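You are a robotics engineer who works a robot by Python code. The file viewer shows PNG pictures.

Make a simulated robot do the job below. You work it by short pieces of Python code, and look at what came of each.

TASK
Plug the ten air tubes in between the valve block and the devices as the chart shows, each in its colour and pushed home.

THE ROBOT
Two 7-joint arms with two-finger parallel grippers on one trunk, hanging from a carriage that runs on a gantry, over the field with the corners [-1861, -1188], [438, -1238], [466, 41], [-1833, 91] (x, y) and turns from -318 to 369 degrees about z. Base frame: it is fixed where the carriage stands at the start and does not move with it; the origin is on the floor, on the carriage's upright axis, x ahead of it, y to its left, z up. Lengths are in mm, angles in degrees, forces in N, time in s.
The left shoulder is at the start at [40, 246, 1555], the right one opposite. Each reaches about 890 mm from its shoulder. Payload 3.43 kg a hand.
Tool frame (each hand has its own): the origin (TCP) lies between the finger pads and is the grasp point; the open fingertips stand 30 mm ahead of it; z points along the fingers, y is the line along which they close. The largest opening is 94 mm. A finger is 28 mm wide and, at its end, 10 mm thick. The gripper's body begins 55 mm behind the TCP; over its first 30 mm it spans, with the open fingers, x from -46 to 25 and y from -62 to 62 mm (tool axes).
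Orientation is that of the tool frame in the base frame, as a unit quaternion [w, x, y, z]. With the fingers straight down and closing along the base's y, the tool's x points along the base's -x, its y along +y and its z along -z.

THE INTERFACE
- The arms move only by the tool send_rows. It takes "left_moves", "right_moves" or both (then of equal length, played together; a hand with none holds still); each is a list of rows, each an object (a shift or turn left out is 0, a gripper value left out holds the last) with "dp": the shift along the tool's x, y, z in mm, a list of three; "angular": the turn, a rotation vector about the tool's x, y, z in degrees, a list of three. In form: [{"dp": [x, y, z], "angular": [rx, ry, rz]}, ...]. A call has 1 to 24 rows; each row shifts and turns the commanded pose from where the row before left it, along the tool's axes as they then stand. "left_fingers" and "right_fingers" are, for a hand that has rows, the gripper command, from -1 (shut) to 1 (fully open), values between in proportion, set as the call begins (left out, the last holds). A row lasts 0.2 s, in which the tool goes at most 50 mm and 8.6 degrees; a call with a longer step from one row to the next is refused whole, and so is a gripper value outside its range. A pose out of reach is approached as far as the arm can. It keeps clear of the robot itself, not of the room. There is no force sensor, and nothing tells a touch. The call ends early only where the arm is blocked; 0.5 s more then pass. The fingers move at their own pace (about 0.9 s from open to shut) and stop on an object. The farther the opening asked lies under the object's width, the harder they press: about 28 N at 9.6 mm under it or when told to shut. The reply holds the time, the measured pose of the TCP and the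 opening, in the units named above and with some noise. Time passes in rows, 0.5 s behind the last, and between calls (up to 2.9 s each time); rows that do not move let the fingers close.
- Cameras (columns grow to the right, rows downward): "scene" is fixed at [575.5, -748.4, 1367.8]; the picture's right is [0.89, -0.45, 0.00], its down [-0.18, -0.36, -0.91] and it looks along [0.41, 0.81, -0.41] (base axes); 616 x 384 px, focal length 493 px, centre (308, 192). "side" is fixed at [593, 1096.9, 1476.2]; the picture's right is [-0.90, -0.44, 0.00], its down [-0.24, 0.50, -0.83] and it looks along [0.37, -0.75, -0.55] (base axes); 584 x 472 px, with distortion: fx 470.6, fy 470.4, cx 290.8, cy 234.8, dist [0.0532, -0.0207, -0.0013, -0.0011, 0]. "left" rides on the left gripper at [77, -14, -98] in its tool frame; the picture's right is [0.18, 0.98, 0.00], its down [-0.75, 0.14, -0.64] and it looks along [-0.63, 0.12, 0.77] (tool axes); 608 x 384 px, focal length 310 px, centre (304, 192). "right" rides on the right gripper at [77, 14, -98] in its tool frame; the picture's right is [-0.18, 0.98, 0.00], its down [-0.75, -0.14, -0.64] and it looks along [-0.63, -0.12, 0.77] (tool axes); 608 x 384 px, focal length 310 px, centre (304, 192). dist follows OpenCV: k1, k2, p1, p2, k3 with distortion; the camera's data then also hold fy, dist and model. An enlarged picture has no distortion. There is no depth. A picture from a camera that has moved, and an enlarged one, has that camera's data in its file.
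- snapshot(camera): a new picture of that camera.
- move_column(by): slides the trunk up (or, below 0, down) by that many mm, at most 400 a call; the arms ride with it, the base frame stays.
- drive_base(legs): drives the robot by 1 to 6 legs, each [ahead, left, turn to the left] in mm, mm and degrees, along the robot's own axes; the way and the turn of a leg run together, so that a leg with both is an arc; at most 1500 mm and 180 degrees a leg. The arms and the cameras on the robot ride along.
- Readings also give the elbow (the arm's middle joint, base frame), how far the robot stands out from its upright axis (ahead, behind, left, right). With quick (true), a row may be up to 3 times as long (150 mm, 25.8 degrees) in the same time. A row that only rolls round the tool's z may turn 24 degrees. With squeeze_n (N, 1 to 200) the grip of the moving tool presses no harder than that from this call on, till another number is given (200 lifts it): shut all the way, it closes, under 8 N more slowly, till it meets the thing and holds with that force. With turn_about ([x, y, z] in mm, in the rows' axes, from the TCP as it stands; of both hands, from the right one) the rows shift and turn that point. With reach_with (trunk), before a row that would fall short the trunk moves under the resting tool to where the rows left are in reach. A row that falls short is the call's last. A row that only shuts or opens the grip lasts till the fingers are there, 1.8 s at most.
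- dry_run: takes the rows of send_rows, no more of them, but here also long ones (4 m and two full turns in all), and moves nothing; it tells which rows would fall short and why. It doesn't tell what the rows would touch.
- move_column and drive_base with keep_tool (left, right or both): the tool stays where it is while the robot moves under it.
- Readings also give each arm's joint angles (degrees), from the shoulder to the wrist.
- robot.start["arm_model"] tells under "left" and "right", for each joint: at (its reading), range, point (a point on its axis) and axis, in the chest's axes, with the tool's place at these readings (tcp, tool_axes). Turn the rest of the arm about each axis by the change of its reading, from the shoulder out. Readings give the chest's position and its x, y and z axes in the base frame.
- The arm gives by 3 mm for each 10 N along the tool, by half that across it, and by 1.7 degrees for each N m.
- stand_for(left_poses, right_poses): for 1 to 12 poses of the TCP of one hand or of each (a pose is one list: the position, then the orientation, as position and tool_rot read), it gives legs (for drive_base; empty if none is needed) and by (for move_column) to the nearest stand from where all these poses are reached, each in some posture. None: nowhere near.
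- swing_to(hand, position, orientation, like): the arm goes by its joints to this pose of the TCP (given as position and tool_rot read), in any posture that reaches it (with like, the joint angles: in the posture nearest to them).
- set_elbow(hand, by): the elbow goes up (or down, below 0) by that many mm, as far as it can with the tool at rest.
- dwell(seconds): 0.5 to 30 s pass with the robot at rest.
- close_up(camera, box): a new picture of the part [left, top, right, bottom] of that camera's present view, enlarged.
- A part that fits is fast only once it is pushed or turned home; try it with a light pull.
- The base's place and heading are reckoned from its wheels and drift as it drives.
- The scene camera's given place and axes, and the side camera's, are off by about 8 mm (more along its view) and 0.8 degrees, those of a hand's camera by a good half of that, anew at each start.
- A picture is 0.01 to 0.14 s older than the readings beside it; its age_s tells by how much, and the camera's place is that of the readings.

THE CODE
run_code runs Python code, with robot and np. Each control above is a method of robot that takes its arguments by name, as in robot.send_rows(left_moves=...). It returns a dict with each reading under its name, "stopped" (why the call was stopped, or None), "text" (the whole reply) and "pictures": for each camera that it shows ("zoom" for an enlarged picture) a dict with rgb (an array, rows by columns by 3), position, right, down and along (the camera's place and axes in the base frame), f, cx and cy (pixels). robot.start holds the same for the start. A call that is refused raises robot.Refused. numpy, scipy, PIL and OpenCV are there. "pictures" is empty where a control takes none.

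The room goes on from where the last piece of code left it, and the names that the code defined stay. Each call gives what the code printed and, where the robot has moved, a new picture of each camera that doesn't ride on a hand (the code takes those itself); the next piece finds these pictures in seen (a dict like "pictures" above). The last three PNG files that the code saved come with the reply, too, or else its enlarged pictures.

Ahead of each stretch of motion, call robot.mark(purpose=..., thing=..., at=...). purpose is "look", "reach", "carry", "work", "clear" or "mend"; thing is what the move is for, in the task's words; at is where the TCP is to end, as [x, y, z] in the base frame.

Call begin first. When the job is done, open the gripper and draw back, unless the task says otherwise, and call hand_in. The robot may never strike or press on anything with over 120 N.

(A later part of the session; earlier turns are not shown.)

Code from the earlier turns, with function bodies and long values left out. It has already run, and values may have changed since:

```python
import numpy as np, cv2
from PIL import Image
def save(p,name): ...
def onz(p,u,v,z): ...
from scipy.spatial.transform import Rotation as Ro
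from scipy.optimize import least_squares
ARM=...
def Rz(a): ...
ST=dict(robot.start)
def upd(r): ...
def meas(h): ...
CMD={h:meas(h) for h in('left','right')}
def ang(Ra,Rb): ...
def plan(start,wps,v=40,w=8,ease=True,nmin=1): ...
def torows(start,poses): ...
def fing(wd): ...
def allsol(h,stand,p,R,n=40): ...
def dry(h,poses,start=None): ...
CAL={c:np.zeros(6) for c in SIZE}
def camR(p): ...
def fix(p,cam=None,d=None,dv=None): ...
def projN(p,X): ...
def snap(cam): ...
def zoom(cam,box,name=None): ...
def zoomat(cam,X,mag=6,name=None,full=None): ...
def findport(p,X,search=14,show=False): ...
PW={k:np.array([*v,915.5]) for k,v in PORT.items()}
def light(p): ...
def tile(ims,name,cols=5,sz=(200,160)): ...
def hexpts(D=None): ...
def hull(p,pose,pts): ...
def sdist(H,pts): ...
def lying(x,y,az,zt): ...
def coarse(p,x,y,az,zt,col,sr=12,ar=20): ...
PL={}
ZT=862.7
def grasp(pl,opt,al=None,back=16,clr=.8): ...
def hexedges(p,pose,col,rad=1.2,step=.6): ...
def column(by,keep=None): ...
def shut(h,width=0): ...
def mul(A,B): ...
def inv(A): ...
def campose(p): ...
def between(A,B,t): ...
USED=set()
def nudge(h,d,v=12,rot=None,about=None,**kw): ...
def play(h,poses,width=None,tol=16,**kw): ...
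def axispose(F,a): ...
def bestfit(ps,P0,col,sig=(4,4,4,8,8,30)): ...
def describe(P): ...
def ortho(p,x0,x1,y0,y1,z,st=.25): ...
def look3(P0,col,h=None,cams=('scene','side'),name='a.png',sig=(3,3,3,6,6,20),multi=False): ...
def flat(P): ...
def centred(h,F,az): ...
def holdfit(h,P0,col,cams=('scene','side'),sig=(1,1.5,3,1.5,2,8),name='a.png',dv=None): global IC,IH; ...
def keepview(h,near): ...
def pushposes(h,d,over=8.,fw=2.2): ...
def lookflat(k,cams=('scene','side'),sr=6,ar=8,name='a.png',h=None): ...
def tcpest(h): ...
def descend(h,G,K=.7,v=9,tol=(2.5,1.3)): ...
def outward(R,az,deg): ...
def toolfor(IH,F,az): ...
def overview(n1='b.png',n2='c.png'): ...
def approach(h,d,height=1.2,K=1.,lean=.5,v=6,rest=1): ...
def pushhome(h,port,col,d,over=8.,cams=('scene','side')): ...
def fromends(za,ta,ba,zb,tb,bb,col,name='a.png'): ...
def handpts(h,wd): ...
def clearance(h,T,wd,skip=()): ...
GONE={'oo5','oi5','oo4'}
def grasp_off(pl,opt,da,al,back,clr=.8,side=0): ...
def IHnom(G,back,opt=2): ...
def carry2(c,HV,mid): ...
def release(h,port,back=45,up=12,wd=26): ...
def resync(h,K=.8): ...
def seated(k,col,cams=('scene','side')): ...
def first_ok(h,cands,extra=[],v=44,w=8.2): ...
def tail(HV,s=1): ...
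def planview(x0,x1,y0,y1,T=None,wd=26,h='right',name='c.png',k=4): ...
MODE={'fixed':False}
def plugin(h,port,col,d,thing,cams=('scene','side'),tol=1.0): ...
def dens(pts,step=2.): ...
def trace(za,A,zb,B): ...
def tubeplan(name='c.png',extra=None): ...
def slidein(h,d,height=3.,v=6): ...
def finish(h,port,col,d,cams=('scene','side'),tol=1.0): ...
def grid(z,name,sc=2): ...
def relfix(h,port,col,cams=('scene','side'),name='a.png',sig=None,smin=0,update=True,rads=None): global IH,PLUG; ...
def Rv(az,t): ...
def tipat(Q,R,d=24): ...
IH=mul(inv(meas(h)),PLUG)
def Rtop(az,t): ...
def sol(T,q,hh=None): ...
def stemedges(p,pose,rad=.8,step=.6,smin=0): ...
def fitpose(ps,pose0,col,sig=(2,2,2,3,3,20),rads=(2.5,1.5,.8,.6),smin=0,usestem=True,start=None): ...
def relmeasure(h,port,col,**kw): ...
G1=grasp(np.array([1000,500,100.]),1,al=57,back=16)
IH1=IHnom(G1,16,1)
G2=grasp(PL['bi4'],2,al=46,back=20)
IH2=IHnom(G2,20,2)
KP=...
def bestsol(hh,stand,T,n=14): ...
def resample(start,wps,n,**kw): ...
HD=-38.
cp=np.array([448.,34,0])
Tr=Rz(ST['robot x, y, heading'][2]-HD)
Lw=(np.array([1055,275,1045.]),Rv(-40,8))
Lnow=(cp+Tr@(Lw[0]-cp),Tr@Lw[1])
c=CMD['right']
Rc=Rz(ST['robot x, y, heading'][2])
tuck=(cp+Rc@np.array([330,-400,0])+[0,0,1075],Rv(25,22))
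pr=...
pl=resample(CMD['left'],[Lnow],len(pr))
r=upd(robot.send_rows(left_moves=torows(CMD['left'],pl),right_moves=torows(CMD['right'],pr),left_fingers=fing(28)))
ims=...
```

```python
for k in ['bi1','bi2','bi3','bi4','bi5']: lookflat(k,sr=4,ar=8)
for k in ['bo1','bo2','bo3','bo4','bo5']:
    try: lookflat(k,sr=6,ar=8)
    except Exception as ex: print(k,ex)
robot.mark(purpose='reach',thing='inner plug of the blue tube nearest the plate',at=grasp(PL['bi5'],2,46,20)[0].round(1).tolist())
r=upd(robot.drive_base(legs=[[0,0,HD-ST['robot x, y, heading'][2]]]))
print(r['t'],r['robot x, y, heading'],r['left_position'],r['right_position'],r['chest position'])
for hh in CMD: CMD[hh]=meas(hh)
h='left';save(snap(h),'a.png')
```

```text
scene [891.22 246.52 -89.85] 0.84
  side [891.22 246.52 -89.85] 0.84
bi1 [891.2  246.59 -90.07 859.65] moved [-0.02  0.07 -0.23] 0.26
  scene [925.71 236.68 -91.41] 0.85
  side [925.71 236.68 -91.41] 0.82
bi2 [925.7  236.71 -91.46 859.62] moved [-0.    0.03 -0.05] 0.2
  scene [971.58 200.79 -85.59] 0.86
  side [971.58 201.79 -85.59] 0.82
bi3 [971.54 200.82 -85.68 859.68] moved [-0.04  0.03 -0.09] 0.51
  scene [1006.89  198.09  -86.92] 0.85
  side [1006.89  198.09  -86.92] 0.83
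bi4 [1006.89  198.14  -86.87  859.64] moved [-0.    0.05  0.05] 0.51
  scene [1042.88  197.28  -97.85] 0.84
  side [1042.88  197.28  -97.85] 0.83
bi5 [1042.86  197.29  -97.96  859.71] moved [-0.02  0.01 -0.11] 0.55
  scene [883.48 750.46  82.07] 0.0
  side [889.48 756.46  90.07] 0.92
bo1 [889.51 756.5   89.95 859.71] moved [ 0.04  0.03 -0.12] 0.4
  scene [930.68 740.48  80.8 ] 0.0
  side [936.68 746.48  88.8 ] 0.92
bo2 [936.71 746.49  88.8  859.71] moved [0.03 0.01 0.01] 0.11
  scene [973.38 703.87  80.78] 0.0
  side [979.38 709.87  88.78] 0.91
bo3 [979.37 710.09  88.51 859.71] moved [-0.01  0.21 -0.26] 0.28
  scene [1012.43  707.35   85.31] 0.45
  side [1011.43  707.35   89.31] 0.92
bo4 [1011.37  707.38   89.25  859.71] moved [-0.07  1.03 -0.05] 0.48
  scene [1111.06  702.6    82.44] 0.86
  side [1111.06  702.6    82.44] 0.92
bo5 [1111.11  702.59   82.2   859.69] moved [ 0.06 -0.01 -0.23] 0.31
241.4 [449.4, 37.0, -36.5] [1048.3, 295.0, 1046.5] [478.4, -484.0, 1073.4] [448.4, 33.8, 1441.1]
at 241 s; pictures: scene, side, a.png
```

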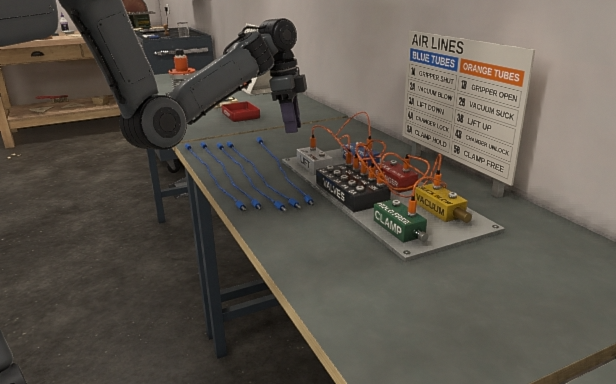

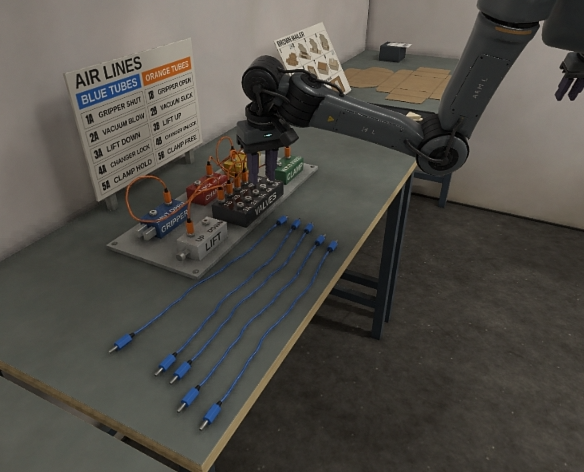

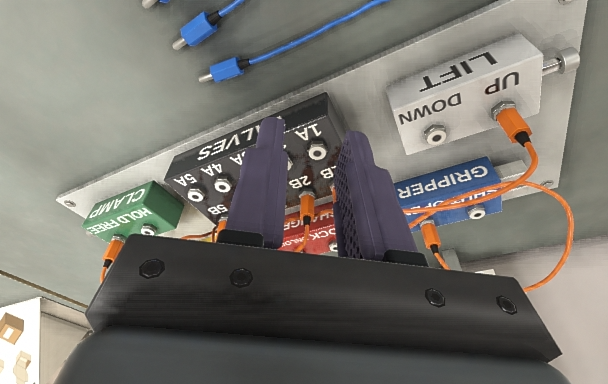

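```python
full=snap('left')
clk={'1A':(318,152),'4A':(223,186),'5A':(196,195),'DOWN':(434,134),'SHUT':(478,214),'HOLD':(149,231)}
sg=np.r_[[8.]*3,[.015]*3]
s=least_squares(lambda v:np.concatenate([projN(fix(full,d=v*sg),PW[k])-uv for k,uv in clk.items()]+[v*.5]),np.zeros(6));d0=s.x*sg;print(d0[:3],np.degrees(d0[3:]),s.fun[:-6].round(1))
def camfit(hh,d0,ports,plugs,mag=5):
    full=snap(hh);ob=[];pb=[];ims=[]
    old=CAL[hh].copy();CAL[hh]=d0.copy()
    try:
        for k in ports:
            z=zoomat(hh,PW[k],mag,full=full)
            if z is None: continue
            zc=fix(z);C,r,sc,rs=findport(zc,PW[k],4);ok=sc>.75 and rs<.2 and 3.4<r<4.1;print(k,C-PW[k],round(r,2),round(sc,2),round(rs,2),ok)
            if ok: ob.append((light(z),k,projN(zc,C)))
        zs={k:zoomat(hh,lying(*PL[k],ZT)[0],mag-1,full=full) for k in plugs};d=d0.copy()
        for rad in (2,1.2,.8):
            pb=[(light(z),k,hexedges(fix(z,d=d),lying(*PL[k],ZT),k[0],rad)) for k,z in zs.items() if z is not None];pb=[p for p in pb if len(p[2])>10]
            f=lambda v:np.concatenate([(projN(fix(z,d=v*sg),PW[k])-uv)/.5 for z,k,uv in ob]+[sdist(hull(fix(z,d=v*sg),lying(*PL[k],ZT),hexpts()),e)/3 for z,k,e in pb]+[v*.3])
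            s=least_squares(f,d/sg,loss='soft_l1');d=s.x*sg
    finally: CAL[hh]=old
    sd=np.sqrt(np.diag(np.linalg.inv(s.jac.T@s.jac)))*sg
    print('d',d[:3],np.degrees(d[3:]),'sd',sd[:3],np.degrees(sd[3:]),'port rms px',np.sqrt(np.mean(s.fun[:2*len(ob)]**2))*.5 if ob else 0,[len(p[2]) for p in pb])
    return d,full,ob,pb
d1,full1,ob1,pb1=camfit('left',d0,list(clk),['bi5','bi4'])
V1=(meas('left'),ob1,pb1)
zr=snap('right');zl=snap('left')
a=cv2.resize(zr['rgb'][:,::-1],None,fx=2,fy=2);b=cv2.resize(zl['rgb'],None,fx=2,fy=2)
Image.fromarray(np.clip(a*1.6,0,255).astype(np.uint8)).save('a.png');Image.fromarray(np.clip(b*1.6,0,255).astype(np.uint8)).save('b.png')
print(ST['left_width'],ST['right_width'])
```

```text
[-1.49  5.59 -9.03] [ 1.05 -0.28  0.27] [-1.3 -1.   0.1 -0.6  0.4  0.2  1.   1.2 -0.3 -0.5  0.1  0.7]
1A [ 3.1  -0.84  0.  ] 3.79 0.96 0.05 True
4A [ 2.18 -2.55  0.  ] 3.77 0.95 0.06 True
5A [ 1.86 -3.08  0.  ] 3.79 0.95 0.07 True
DOWN [4.08 0.8  0.  ] 3.82 0.96 0.06 True
SHUT [ 2.9  -0.33  0.  ] 3.73 0.94 0.06 True
HOLD [ 2.04 -4.88  0.  ] 4.65 0.61 0.76 False
d [-4.61 -2.26 -6.8 ] [0.05 0.24 0.29] sd [0.3  0.39 0.11] [0.07 0.05 0.02] port rms px 0.1789821703350598 [85, 115]
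28.2 26.6
at 241 s; pictures: a.png, b.png
```

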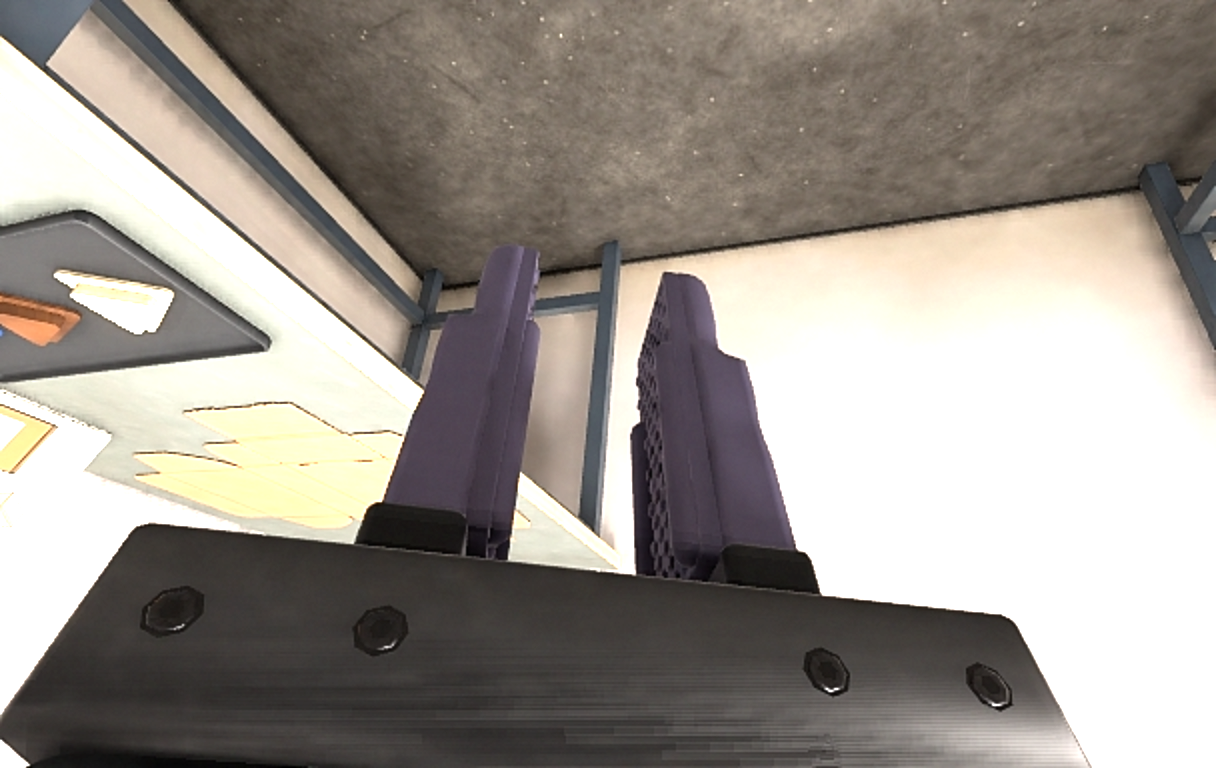

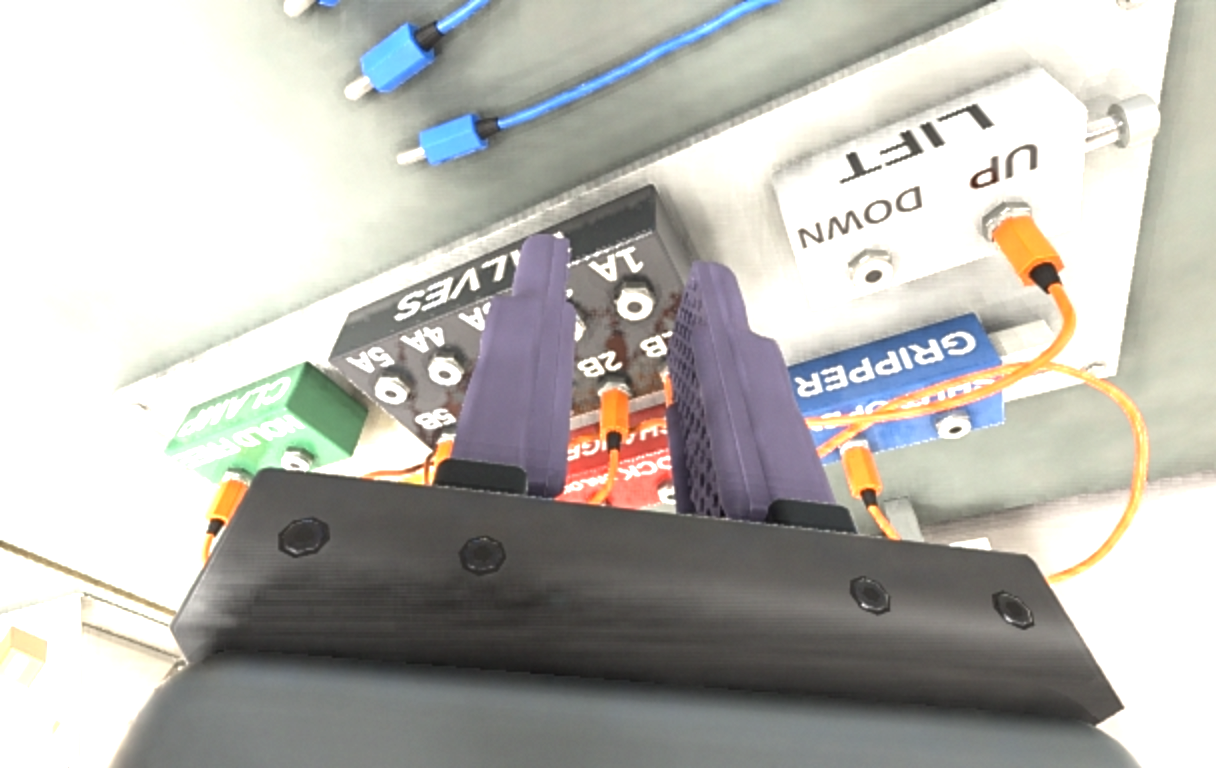

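```python
def mountof(hh):
    s=1 if hh=='right' else -1;t=np.array([77,14*s,-98.])
    Rs=np.mean([meas(hh)[1].T@camR(snap(hh)) for _ in range(6)],0);u,_,vt=np.linalg.svd(Rs);return t,u@vt
tr,Rr=mountof('right');tl,Rl=mountof('left');print(Rr.round(3),Rl.round(3))
def tcam(t,R,d): return dict(position=t+R@d[:3],**dict(zip(('right','down','along'),(R@cv2.Rodrigues(np.array(d[3:],float))[0]).T)),f=310.,cx=304.,cy=192.)
print(zl['f'],zl['cx'],zl['cy'],zr['f'])
cr=tcam(tr,Rr,CAL['right']);cr['f']=zr['f'];print('right cam in tool',cr['position'])
FR=np.array([(171.5,611),(380.5,630),(827,671),(989,686),(137,525),(1015,618),(538,250),(663,273),(447,317),(745,361)])/2
FL=np.array([(303.5,537),(482,555),(870,595),(1013,609.5),(260,469),(1029,556),(569,239),(694,262),(490,299),(776,341)])/2
X=[]
for i,(u,v) in enumerate(FR):
    u=608-u;dirn=cr['right']*(u-304)/cr['f']+cr['down']*(v-192)/cr['f']+cr['along'];x=25 if i<6 else 13.5
    p=cr['position']+dirn*(x-cr['position'][0])/dirn[0];p[1]*=-1
    if i>=6: p[1]+=np.sign(p[1])*(28.2-26.6)/2
    X.append(p)
X=np.array(X);print(X.round(1))
def pj(c,X): L=(X-c['position']);return np.c_[L@c['right'],L@c['down']]/(L@c['along'])[:,None]*zl['f']+[304,192]
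s=least_squares(lambda v:np.r_[(pj(tcam(tl,Rl,v*sg),X)-FL).ravel()/.6,(v*sg)[3:]/.008],np.zeros(6));dm=s.x*sg
print(dm[:3],np.degrees(dm[3:]),s.fun.round(1),np.sqrt(np.diag(np.linalg.inv(s.jac.T@s.jac)))*sg,tcam(tl,Rl,dm)['position'])
```

```text
[[-0.18 -0.75 -0.63]
 [ 0.98 -0.14 -0.12]
 [-0.   -0.64  0.77]] [[ 0.18 -0.75 -0.63]
 [ 0.98  0.14  0.12]
 [ 0.   -0.64  0.77]]
310.0 304.0 192.0 310.0
right cam in tool [ 81.18  11.04 -93.  ]
[[ 25.  -39.3 -64.5]
 [ 25.  -21.5 -64.4]
 [ 25.   21.5 -64.3]
 [ 25.   39.2 -64.3]
 [ 25.  -46.5 -56.3]
 [ 25.   46.7 -56. ]
 [ 13.5 -15.2  31.4]
 [ 13.5  14.9  30.6]
 [ 13.5 -29.1   1.1]
 [ 13.5  29.3   1.7]]
[-3.98 -1.07 -6.57] [0.2  0.15 0.23] [-0.5  0.3 -0.1  0.4 -0.7  0.2 -1.3  0.4  1.3 -0.9  2.6 -0.2 -0.4 -0.  -1.2 -0.4  0.5 -0.  -1.   0.1  0.4  0.3  0.5] [0.26 0.17 0.11 0.   0.   0.  ] [  81.22  -18.84 -102.34]
at 241 s; pictures: none, as the robot has not moved
```

```python
CAL['left']=np.r_[-4.2,-1.4,-6.65,np.radians([.14,.19,.27])]
for da,al in ((0,46),(8,46),(8,43)):
    G=grasp_off(PL['bi5'],2,da,al,20);print(da,al,G[0],clearance(h,G,26,skip=('bi5',)))
G=grasp_off(PL['bi5'],2,5,46,20);IHn=IHnom(G,20,2);H=(G[0]+[0,0,22],G[1]);c=CMD[h]
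for az in (-15,0,15): print(az,clearance(h,toolfor(IHn,PW['1A'],az),25))
cands=[[(H[0]+[0,12,62],between(c,H,.75)),H]]
ps=first_ok(h,cands,[G],v=34)
HV=toolfor(IHn,PW['1A']+[0,0,26],0)
print(Ro.from_matrix(HV[1]@G[1].T).as_rotvec(degrees=True))
p2=plan(G,[(G[0]+[0,0,50],G[1]),(np.array([1060,245,1015.]),between(G,HV,.62)),(HV[0]+[-10,0,25],HV[1]),HV],v=40)
print(len(p2),dry(h,ps[1::2]+[G]+p2[1::2]+[HV]))
```

```text
0 46 [1047.27  228.84  891.42] tip- 8 bi4; finger- 18 bi4; tip+ 17 plate; finger+ 14 plate; body 4 valve; box 49 valve; wrist 43 lift; camera 22 table
8 46 [1045.62  228.95  891.42] tip- 8 bi4; finger- 15 bi4; tip+ 17 plate; finger+ 16 plate; body 6 valve; box 52 valve; wrist 54 lift; camera 22 table
8 43 [1045.62  227.32  892.  ] tip- 8 bi4; finger- 16 bi4; tip+ 17 plate; finger+ 16 plate; body 8 valve; box 53 valve; wrist 58 lift; camera 29 table
-15 tip- 11 valve; finger- 31 valve; tip+ 11 valve; finger+ 32 valve; body 77 valve; box 76 valve; wrist 131 valve; camera 135 1B
0 tip- 11 valve; finger- 31 valve; tip+ 11 valve; finger+ 31 valve; body 80 valve; box 79 valve; wrist 129 bi4; camera 136 1B
15 tip- 11 valve; finger- 32 valve; tip+ 11 valve; finger+ 31 valve; body 72 valve; box 74 valve; wrist 125 valve; camera 136 1B
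0 9 every row is in reach
[ 67.09 -70.66 -67.09]
18 every row is in reach
at 241 s; pictures: scene, side
```

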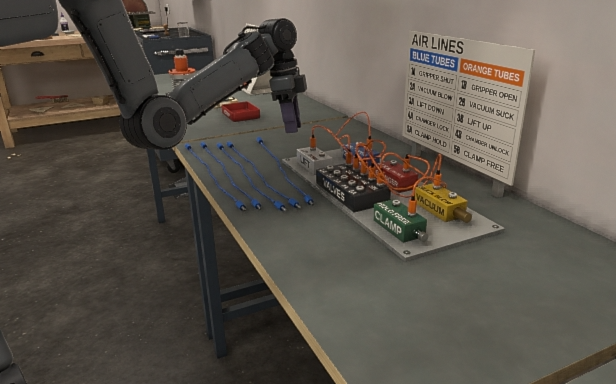

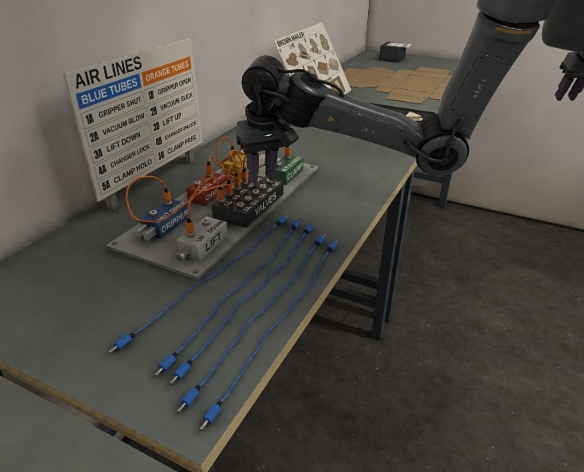

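```python
G=grasp_off(PL['bi5'],2,10,44,20);H=(G[0]+[0,0,22],G[1]);print(clearance(h,G,28,skip=('bi5',)))
ps=first_ok(h,[[(H[0]+[-4,12,62],between(c,H,.75)),H]],[G],v=34)
print(min(float(x.split()[1]) for T in ps for x in clearance(h,T,28,skip=('bi5',)).split('; ')))
r=play(h,ps+[ps[-1]]);print(tcpest(h)-CMD[h][0])
P=look3(lying(*PL['bi5'],ZT),'b',h=h,sig=(1,1,.5,1,1,4));save(snap(h),'b.png')
```

```text
tip- 8 bi4; finger- 14 bi4; tip+ 16 plate; finger+ 16 plate; body 9 valve; box 53 valve; wrist 60 lift; camera 27 table
0 9 every row is in reach
14.0
left t 243.7 at [1043.7  229.3  908.9] err [-1.55  1.44 -4.92] rot [-0.2, -0.09, -0.08] w 28.2 q [33.9, -0.1, 97.1, 74.6, -20.4, -108.4, -117.4]
[-1.58  0.85 -4.54]
front [1042.79  197.2   866.78] h 7.1 az -98.2 pitch 0.6 roll 1.8
  hand camera sees it off by [ 0.79 -0.29 -1.24]
at 244 s; pictures: scene, side, a.png, b.png
```

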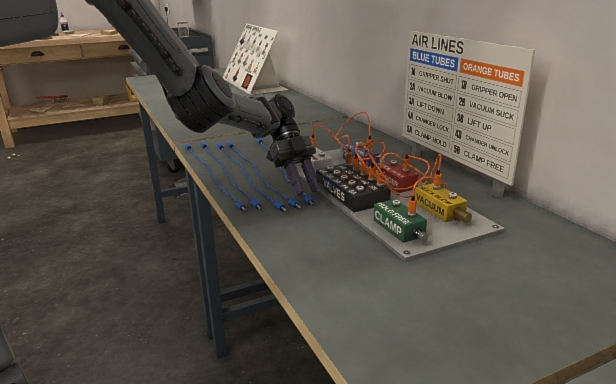

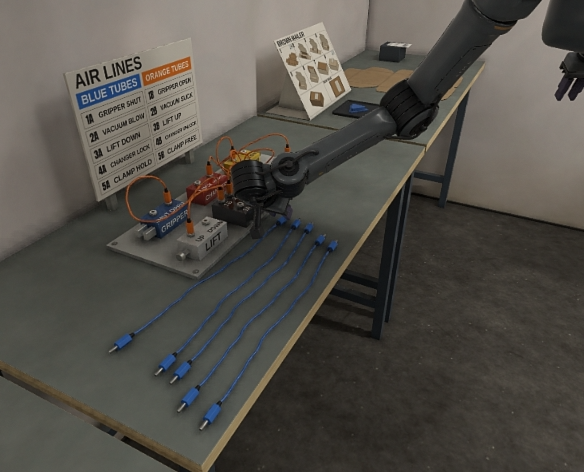

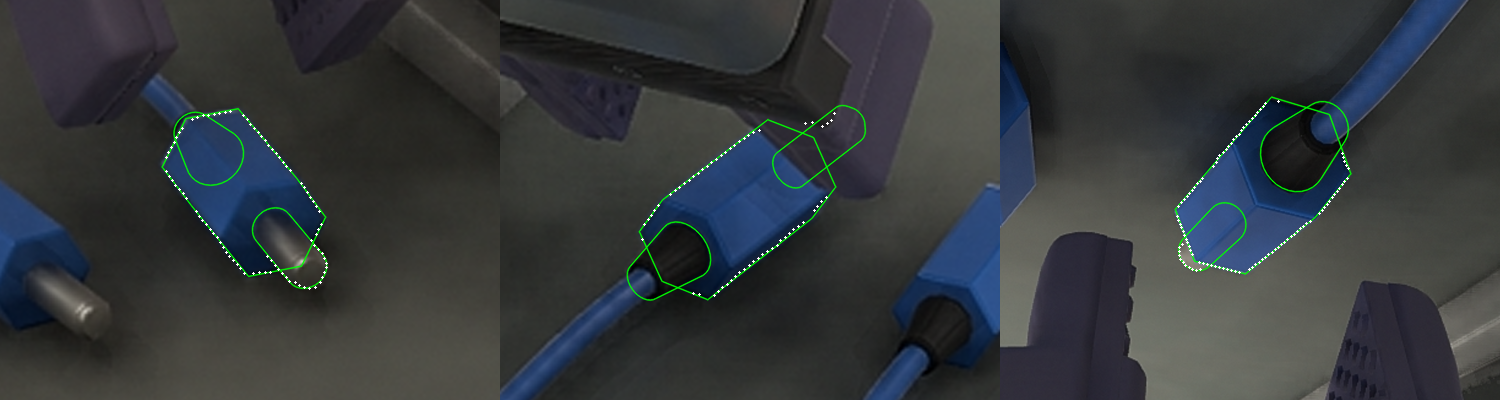

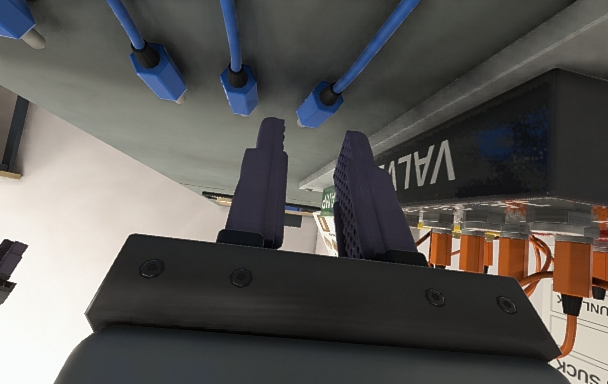

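```python
ok,e=descend(h,G,K=.9)
if ok:
    shut(h);P=holdfit(h,centred(h,lying(*PL['bi5'],ZT)[0],PL['bi5'][2]+10),'b')
```

```text
left t 244.7 at [1045.6  227.9  894.3] err [0.35 0.04 2.48] rot [-0.13, -0.1, 0.1] w 28.2 q [32.8, 0.9, 96.9, 71.0, -20.4, -105.6, -117.4]
  off: along 0.5 side 0.6 up 2.5
at 245 s; pictures: scene, side
```

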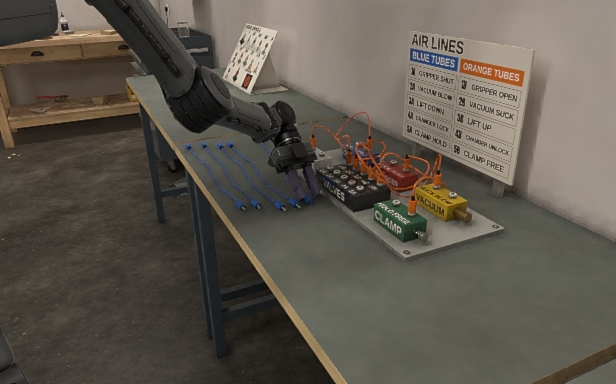

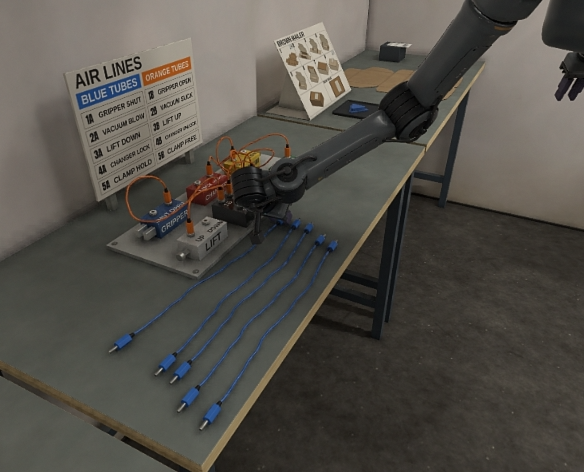

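```python
def handerr(h,k,mag=3):
    P0=lying(*PL[k],ZT);z=fix(zoomat(h,P0[0]-10*P0[1][:,2],mag))
    P2,v,sd,E2=fitpose([z],P0,k[0],sig=(1.5,1.5,1.5,.3,.3,1),rads=(2.5,1.5,.8,.6))
    t=np.array([77,14 if h=='right' else -14,-98.]);s=snap(h);R=meas(h)[1]
    return np.array(s['position'])-R@t-(P2[0]-P0[0])
print(handerr(h,'bi5')-G[0],handerr(h,'bi5')-G[0])
tile([zoomat('scene',G[0]+[20,20,10],6)['rgb'],zoomat('side',G[0]+[20,20,10],6)['rgb'],snap(h)['rgb']],'a.png',3,(560,400))
```

```text
[-0.28  0.42  3.48] [-0.29  0.48  3.5 ]
at 245 s; pictures: a.png
```

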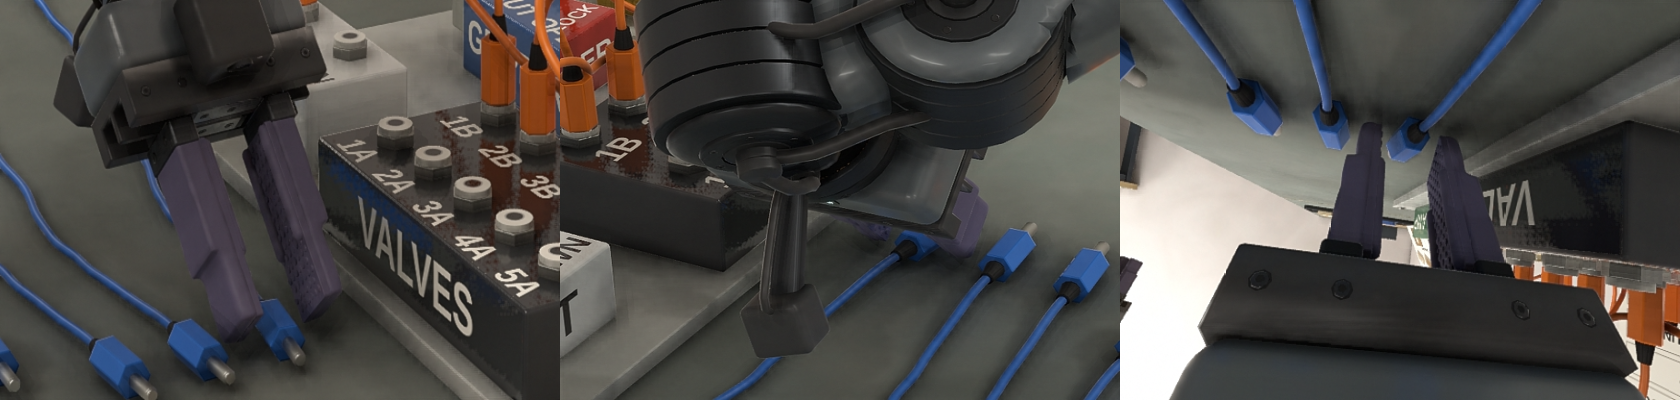

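```python
c=CMD[h];play(h,[(c[0]+[0,0,-2.9],c[1])]);print(handerr(h,'bi5')-G[0],tcpest(h)-G[0])
shut(h);P=holdfit(h,centred(h,lying(*PL['bi5'],ZT)[0],PL['bi5'][2]+10),'b')
```

```text
left t 245.3 at [1044.5  227.8  891.2] err [-0.75 -0.06  2.28] rot [-0.1, 0.02, -0.04] w 28.2 q [32.6, 1.1, 96.9, 70.4, -20.4, -105.2, -117.4]
[-0.92  0.27  0.55] [-0.2  -0.37 -1.57]
grip 246.0 14.7 [-0.75  0.04  2.28]
front [1046.02  197.3   866.95] h 7.2 az -87.3 pitch 0.2 roll -0.5
  hand view off by [-2.27 -0.7  -0.83 -0.31  0.38  0.44]
  in tool [-5.12  0.46 38.73] [-0.72  0.01  0.69] -46.10248997224227
at 246 s; pictures: scene, side, a.png
```

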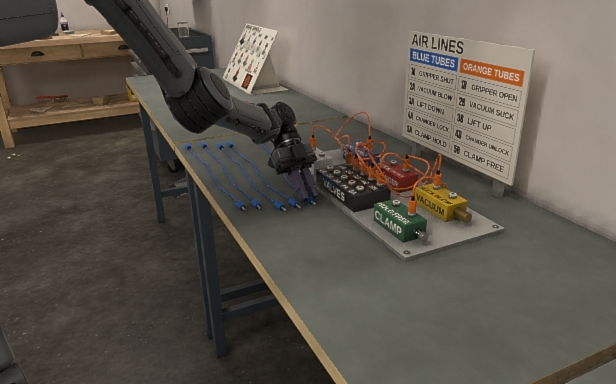

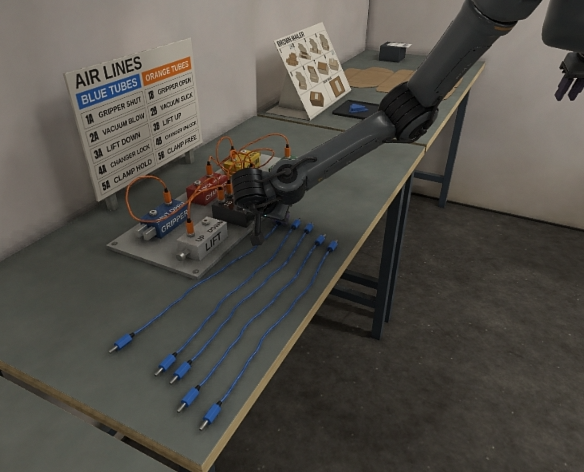

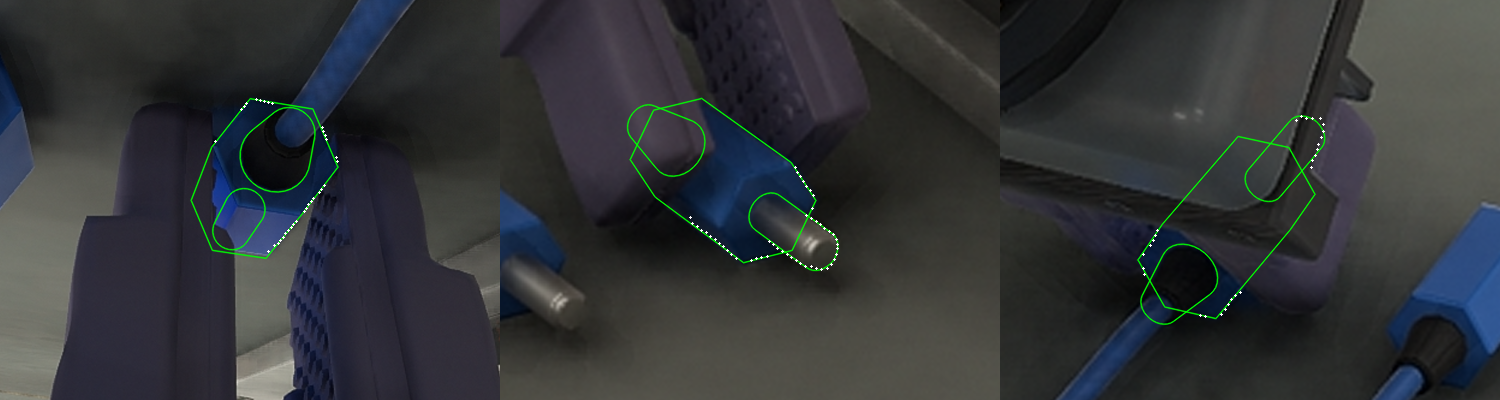

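```python
GONE.add('bi5');resync(h,.6);c=CMD[h]
def tipz(ps): return min((p+R@(IH[0]+16*IH[1][:,2]))[2] for p,R in ps)
def minclear(ps,wd=15,skip=()):
    o=[(float(x.split()[1]),i,x) for i,T in enumerate(ps) for x in clearance(h,T,wd,skip=skip).split('; ')];return min(o)
HV=toolfor(IH,PW['1A']+[0,0,25],0)
cands=[[(c[0]+[0,3,48],between(c,HV,.06)),(np.array([1065,248,1005.]),between(c,HV,.62)),(HV[0]+[-8,0,22],between(c,HV,.97)),HV]]
ps=first_ok(h,cands,[toolfor(IH,PW['1A']+[0,0,-8],0)],v=40)
if ps:
    print(minclear(ps[1:]),[(p+R@(IH[0]+16*IH[1][:,2])).round().tolist() for p,R in ps[::2]])
    robot.mark(purpose='carry',thing='blue plug to 1A',at=HV[0].round(1).tolist())
    r=play(h,ps+[ps[-1]])
    MODE['nohand']=True;d=relmeasure(h,'1A','b');overview()
```

```text
0 17 every row is in reach
(32.0, 0, 'tip+ 32 valve') [[1047.0, 183.0, 889.0], [1045.0, 192.0, 925.0], [1047.0, 202.0, 941.0], [1054.0, 213.0, 951.0], [1063.0, 224.0, 956.0], [1075.0, 235.0, 955.0], [1090.0, 246.0, 953.0], [1111.0, 256.0, 950.0], [1130.0, 259.0, 927.0]]
left t 250.1 at [1106.3  258.4  975.6] err [ 0.31 -0.9   2.08] rot [-0.09, 0.1, 0.24] w 14.7 q [-20.1, 15.8, 28.4, 103.5, -10.2, -46.9, -147.4]
  fixed [ 0.12 -0.46 12.2 ] shift [ 0.11  0.85 -1.18  0.01 -0.02  0.05] [41, 29] lean [-0.07 -0.56]
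at 250 s; pictures: scene, side, a.png, b.png, c.png
```

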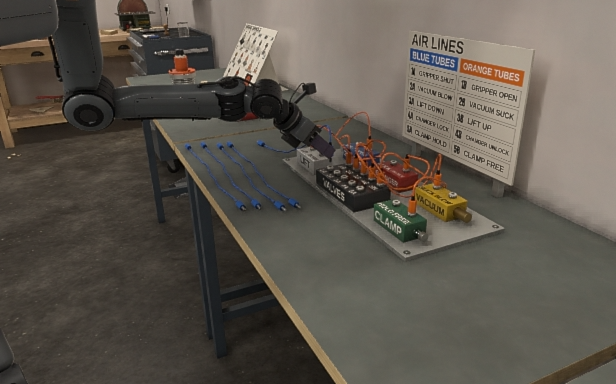

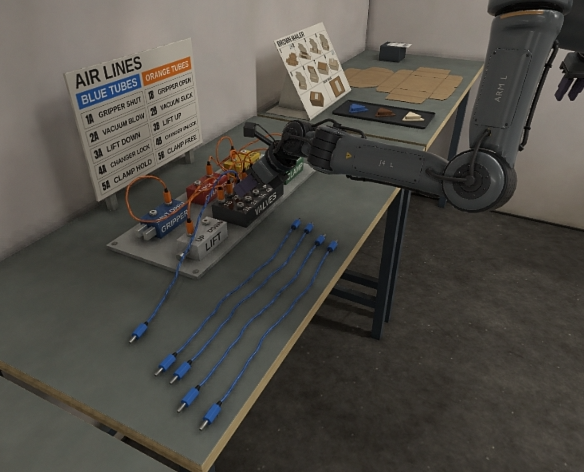

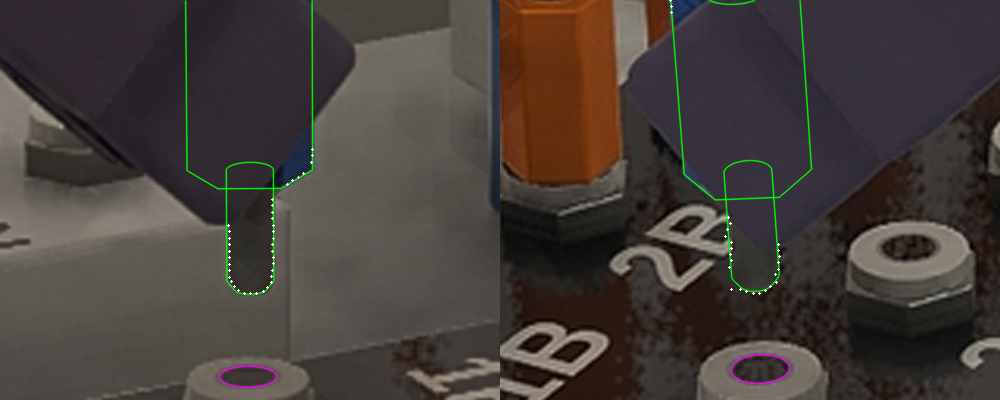

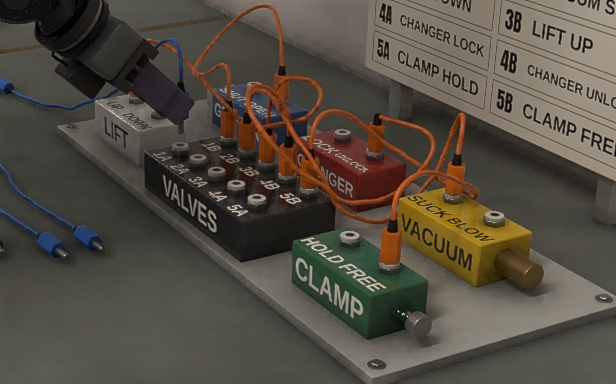

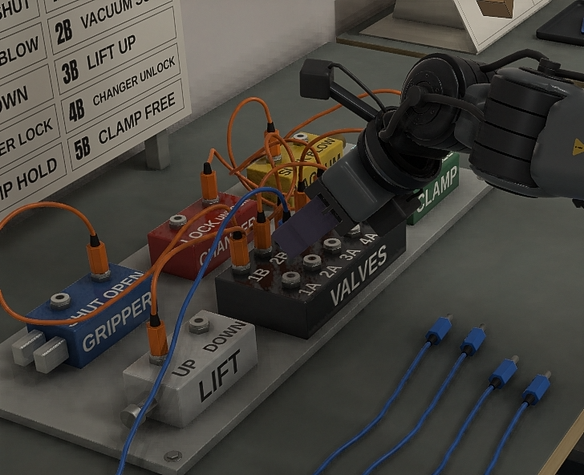

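```python
IH=mul(inv(meas(h)),PLUG);print(IH[0])
d=plugin(h,'1A','b',d,'blue plug into 1A');print(d,USED)
```

```text
[-4.37 -0.41 37.84]
left t 251.3 at [1106.2  259.8  967. ] err [0.33 0.38 3.49] rot [0.09, 0.09, 0.31] w 14.7 q [-20.3, 16.1, 27.2, 102.1, -8.1, -45.4, -148.3]
  fixed [-0.14  0.92  2.24] shift [ 0.23 -0.41  1.38  0.04 -0.11  0.04] [43, 26] lean [ 0.08 -0.14]
left t 252.3 at [1106.4  258.4  957.8] err [ 0.4  -0.19  3.54] rot [0.03, -0.27, 0.16] w 14.7 q [-20.3, 16.2, 26.1, 100.7, -6.6, -44.0, -148.9]
  entered: asked 9.2 went 9.0
  fixed [ 0.03  0.1  -6.18] shift [ 0.52  0.28  0.76  0.01 -0.04 -0.06] [10, 7] lean [ 0.37 -0.17]
left t 253.6 at [1107.2  260.   946.8] err [ 1.2   1.41 10.35] rot [-0.12, -0.64, 0.22] w 14.7 q [-20.1, 15.7, 25.6, 99.2, -5.3, -41.8, -150.0]
  fixed [  1.04   1.36 -17.06] shift [ 0.6   0.03  0.78 -0.02 -0.01 -0.07] [10, 5] lean [ 0.71 -0.29]
left t 254.2 at [1107.7  259.9  947.2] err [1.7  1.31 0.55] rot [0.03, -0.02, 0.16] w 14.7 q [-19.9, 16.0, 25.8, 99.3, -6.2, -43.0, -149.4]
  fixed [  0.98   1.43 -16.97] shift [ 0.66  0.1   0.84 -0.02 -0.   -0.06] [9, 5] lean [ 0.08 -0.14]
HOME 1A
[  0.98   1.43 -16.97] {'UNLOCK', 'SUCK', 'OPEN', '2B', '3B', '1A', 'FREE', '5B', 'UP', '1B', '4B'}
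at 254 s; pictures: scene, side, a.png
```

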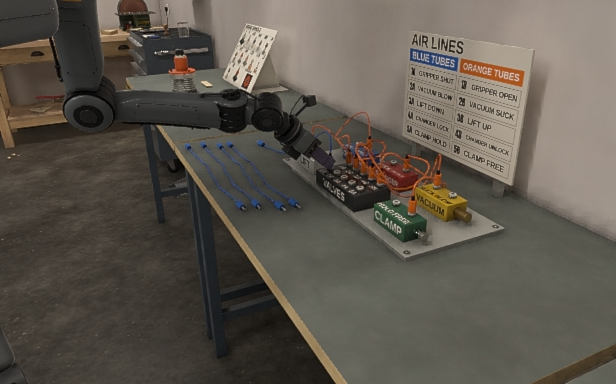

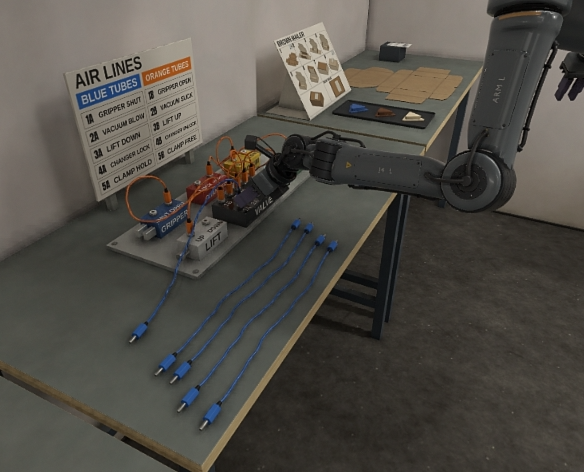

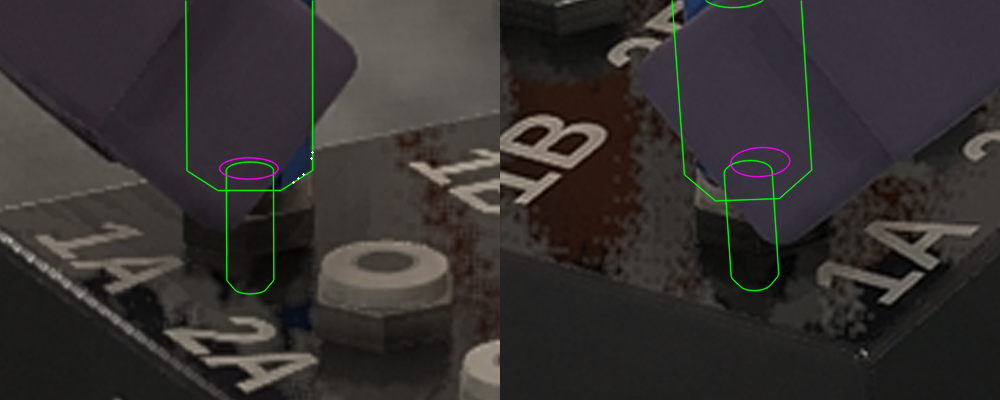

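```python
B=release(h,'1A',back=45,up=22,wd=25)
c=CMD[h];W=(c[0]-c[1][:,2]*20+[0,0,3],c[1])
r=play(h,plan(CMD[h],[W,B],v=25))
ims=seated('1A','b')
def findflat(k,guess,sr=25,ar=30,cams=('side','scene')):
    PL[k]=np.array(guess,float);z=fix(zoomat(cams[0],lying(*PL[k],ZT)[0],4));x,s=coarse(z,*PL[k],ZT,k[0],sr=sr,ar=ar);print('coarse',x,round(s,2));PL[k]=x
    lookflat(k,cams=cams,sr=3,ar=8,name='b.png')
X=onz(fix(snap('side')),136,336,ZT+7);print(X)
findflat('bo5',[X[0],X[1],95])
tile(ims,'a.png',2,(350,350));zoom('side',[100,170,260,360],'c.png')
```

```text
grip 255.6 24.7 [ 0.4  -0.49  3.15]
left t 256.8 at [1075.4  259.7 1000.4] err [1.85 1.26 0.57] rot [-0.01, 0.09, 0.27] w 24.7 q [-25.5, 14.0, 29.8, 112.3, -11.1, -50.1, -145.7]
1A face above collar -0.18 (sd 0.13) xy [ 0.11 -0.05] lean [-0.96  0.21]
[1098.67  669.37  866.71]
coarse [1099.67  670.37   97.  ] 0.89
  side [1099.67  670.37   97.  ] 0.89
  scene [1099.67  669.37   97.  ] 0.76
bo5 [1099.71  670.3    97.46  859.65] moved [ 0.05 -0.07  0.46] 0.5
at 257 s; pictures: scene, side, b.png, a.png, c.png
```

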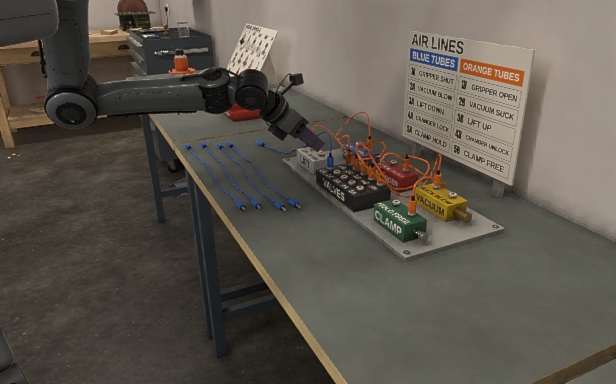

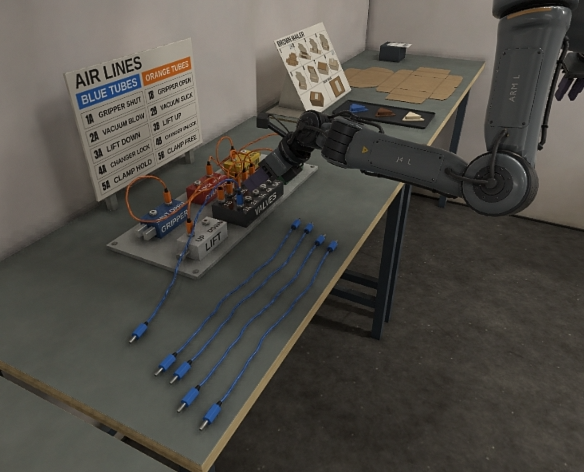

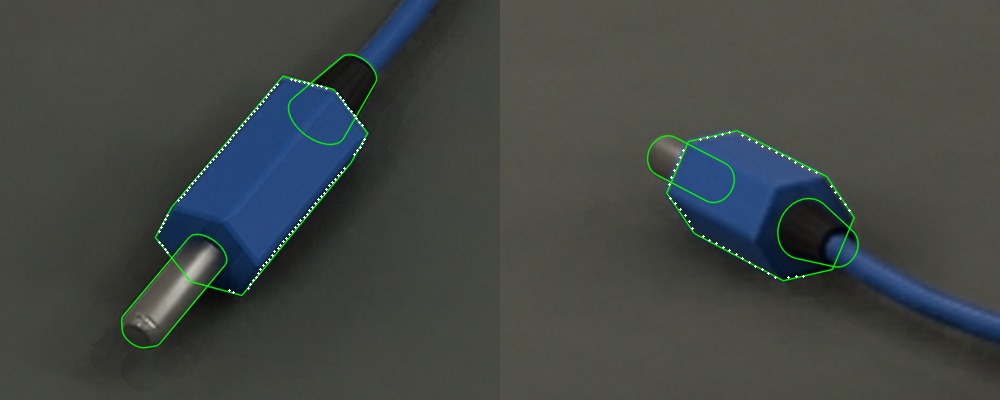

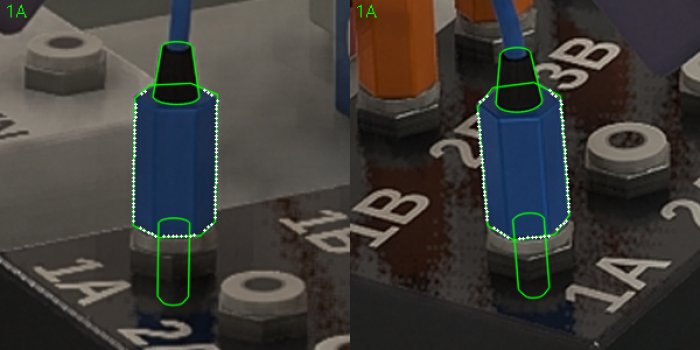

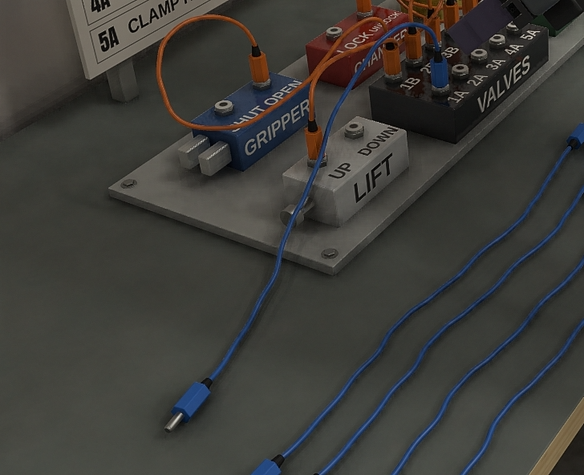

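```python
resync(h);c=CMD[h]
for al in (57,54):
    G=grasp(PL['bo5'],1,al=al,back=16);H=(G[0]+[0,0,20],G[1]);print(al,clearance(h,G,28,skip=('bo5',)))
    cands=[[(np.array([1060,400,1045.]),Rtop(35,t1)),(H[0]+[-8,-55,62],Rtop(82,t2)),H] for t1,t2 in((44,52),(30,45))]
    ps=first_ok(h,cands,[G],v=44)
    if ps: break
IHn=IHnom(G,16,1)
for az in (-20,-10,0,10,20): print(az,clearance(h,toolfor(IHn,PW['SHUT'],az),26))
```

```text
57 tip- 64 bo4; finger- 16 table; tip+ 99 ; finger+ 16 table; body 38 table; box 20 table; wrist 40 UP; camera 139 table
0 13 left hand would fall short: row 13, 14 (row 13: the arm is stretched; short by 6.0 mm and 1.0 degrees; the last pose is in reach with the trunk moved by -150.0 mm; with reach_with the robot looks for a place from which the rows are in reach)
1 14 left hand would fall short: row 14, 15 (row 14: the arm is stretched; short by 4.0 mm and 1.0 degrees; the last pose is in reach with the trunk moved by -150.0 mm; with reach_with the robot looks for a place from which the rows are in reach)
54 tip- 63 bo4; finger- 18 table; tip+ 99 ; finger+ 18 table; body 42 table; box 25 table; wrist 50 UP; camera 143 table
0 13 left hand would fall short: row 14 (row 14: the arm is stretched; short by 18.0 mm and 0.0 degrees; the last pose is in reach with the trunk moved by -150.0 mm; with reach_with the robot looks for a place from which the rows are in reach)
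1 14 left hand would fall short: row 15 (row 15: the arm is stretched; short by 19.0 mm and 0.0 degrees; the last pose is in reach with the trunk moved by -150.0 mm; with reach_with the robot looks for a place from which the rows are in reach)
-20 tip- 10 gripper; finger- 31 OPEN; tip+ 10 gripper; finger+ 33 gripper; body 58 UP; box 79 OPEN; wrist 65 UP; camera 12 UP
-10 tip- 10 gripper; finger- 26 OPEN; tip+ 10 gripper; finger+ 33 gripper; body 58 UP; box 75 OPEN; wrist 65 UP; camera 14 UP
0 tip- 10 gripper; finger- 22 OPEN; tip+ 10 gripper; finger+ 33 gripper; body 55 UP; box 71 OPEN; wrist 64 UP; camera 33 UP
10 tip- 10 gripper; finger- 19 OPEN; tip+ 10 gripper; finger+ 33 gripper; body 49 UP; box 67 OPEN; wrist 66 UP; camera 54 lift
20 tip- 10 gripper; finger- 16 OPEN; tip+ 10 gripper; finger+ 33 gripper; body 46 UP; box 64 OPEN; wrist 73 UP; camera 38 1A
at 257 s; pictures: scene, side
```

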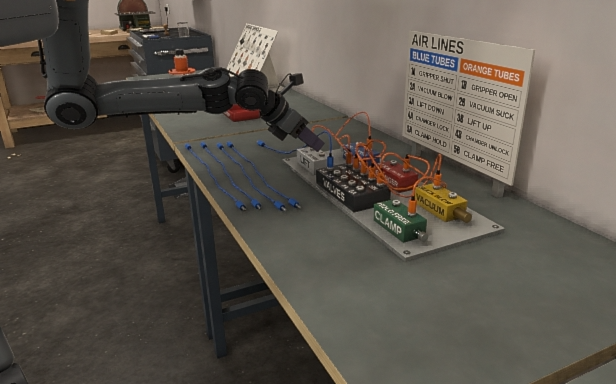

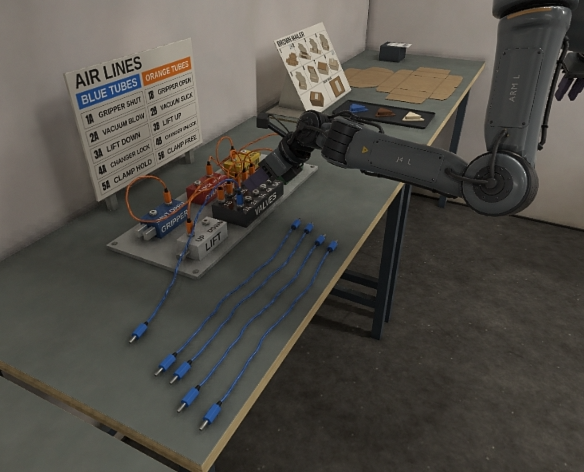

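```python
G=grasp(PL['bo5'],1,al=56,back=16);DZ=60;H=(G[0]+[0,0,22+DZ],G[1])
cands=[[(np.array([1060,410,1050.]),Rtop(38,t1)),(H[0]+[-10,-60,30],Rtop(84,t2)),H] for t1,t2 in((44,52),(30,45))]
ps=first_ok(h,cands,[(G[0]+[0,0,DZ],G[1])],v=44)
if ps:
    print(minclear(ps,28,skip=('bo5',)))
    robot.mark(purpose='reach',thing='free plug of the blue 1A tube',at=G[0].round(1).tolist())
    r=play(h,ps,width=28);column(-DZ);print(tcpest(h)-CMD[h][0])
    lookflat('bo5',cams=('side',),sr=2,ar=4);print(handerr(h,'bo5')-CMD[h][0]);print(dry(h,[G]))
```

```text
0 13 every row is in reach
(49.0, 0, 'tip+ 49 1A')
left t 260.6 at [1101.7  635.7  973.6] err [-2.3  -1.84  2.7 ] rot [-0.15, 0.06, -0.16] w 27.7 q [4.6, 46.2, 10.4, 38.4, 32.0, -73.0, -103.5]
column 261.9 [449.0, 33.9, 1381.6] {'left': array([-0.3 , -2.44,  5.  ]), 'right': array([0.4, 0.2, 1.1])} [-20.9, 5.9, 13.8, 135.7, 30.0, -96.2, -10.4] [4.6, 46.1, 10.6, 38.5, 32.9, -73.0, -104.5]
[ 0.6  -2.33  5.19]
  side [1099.71  670.3    97.46] 0.89
bo5 [1099.66  670.32   97.54  859.71] moved [-0.05  0.02  0.08] 0.49
[-0.42 -3.05  4.89]
every row is in reach
at 262 s; pictures: scene, side, a.png
```

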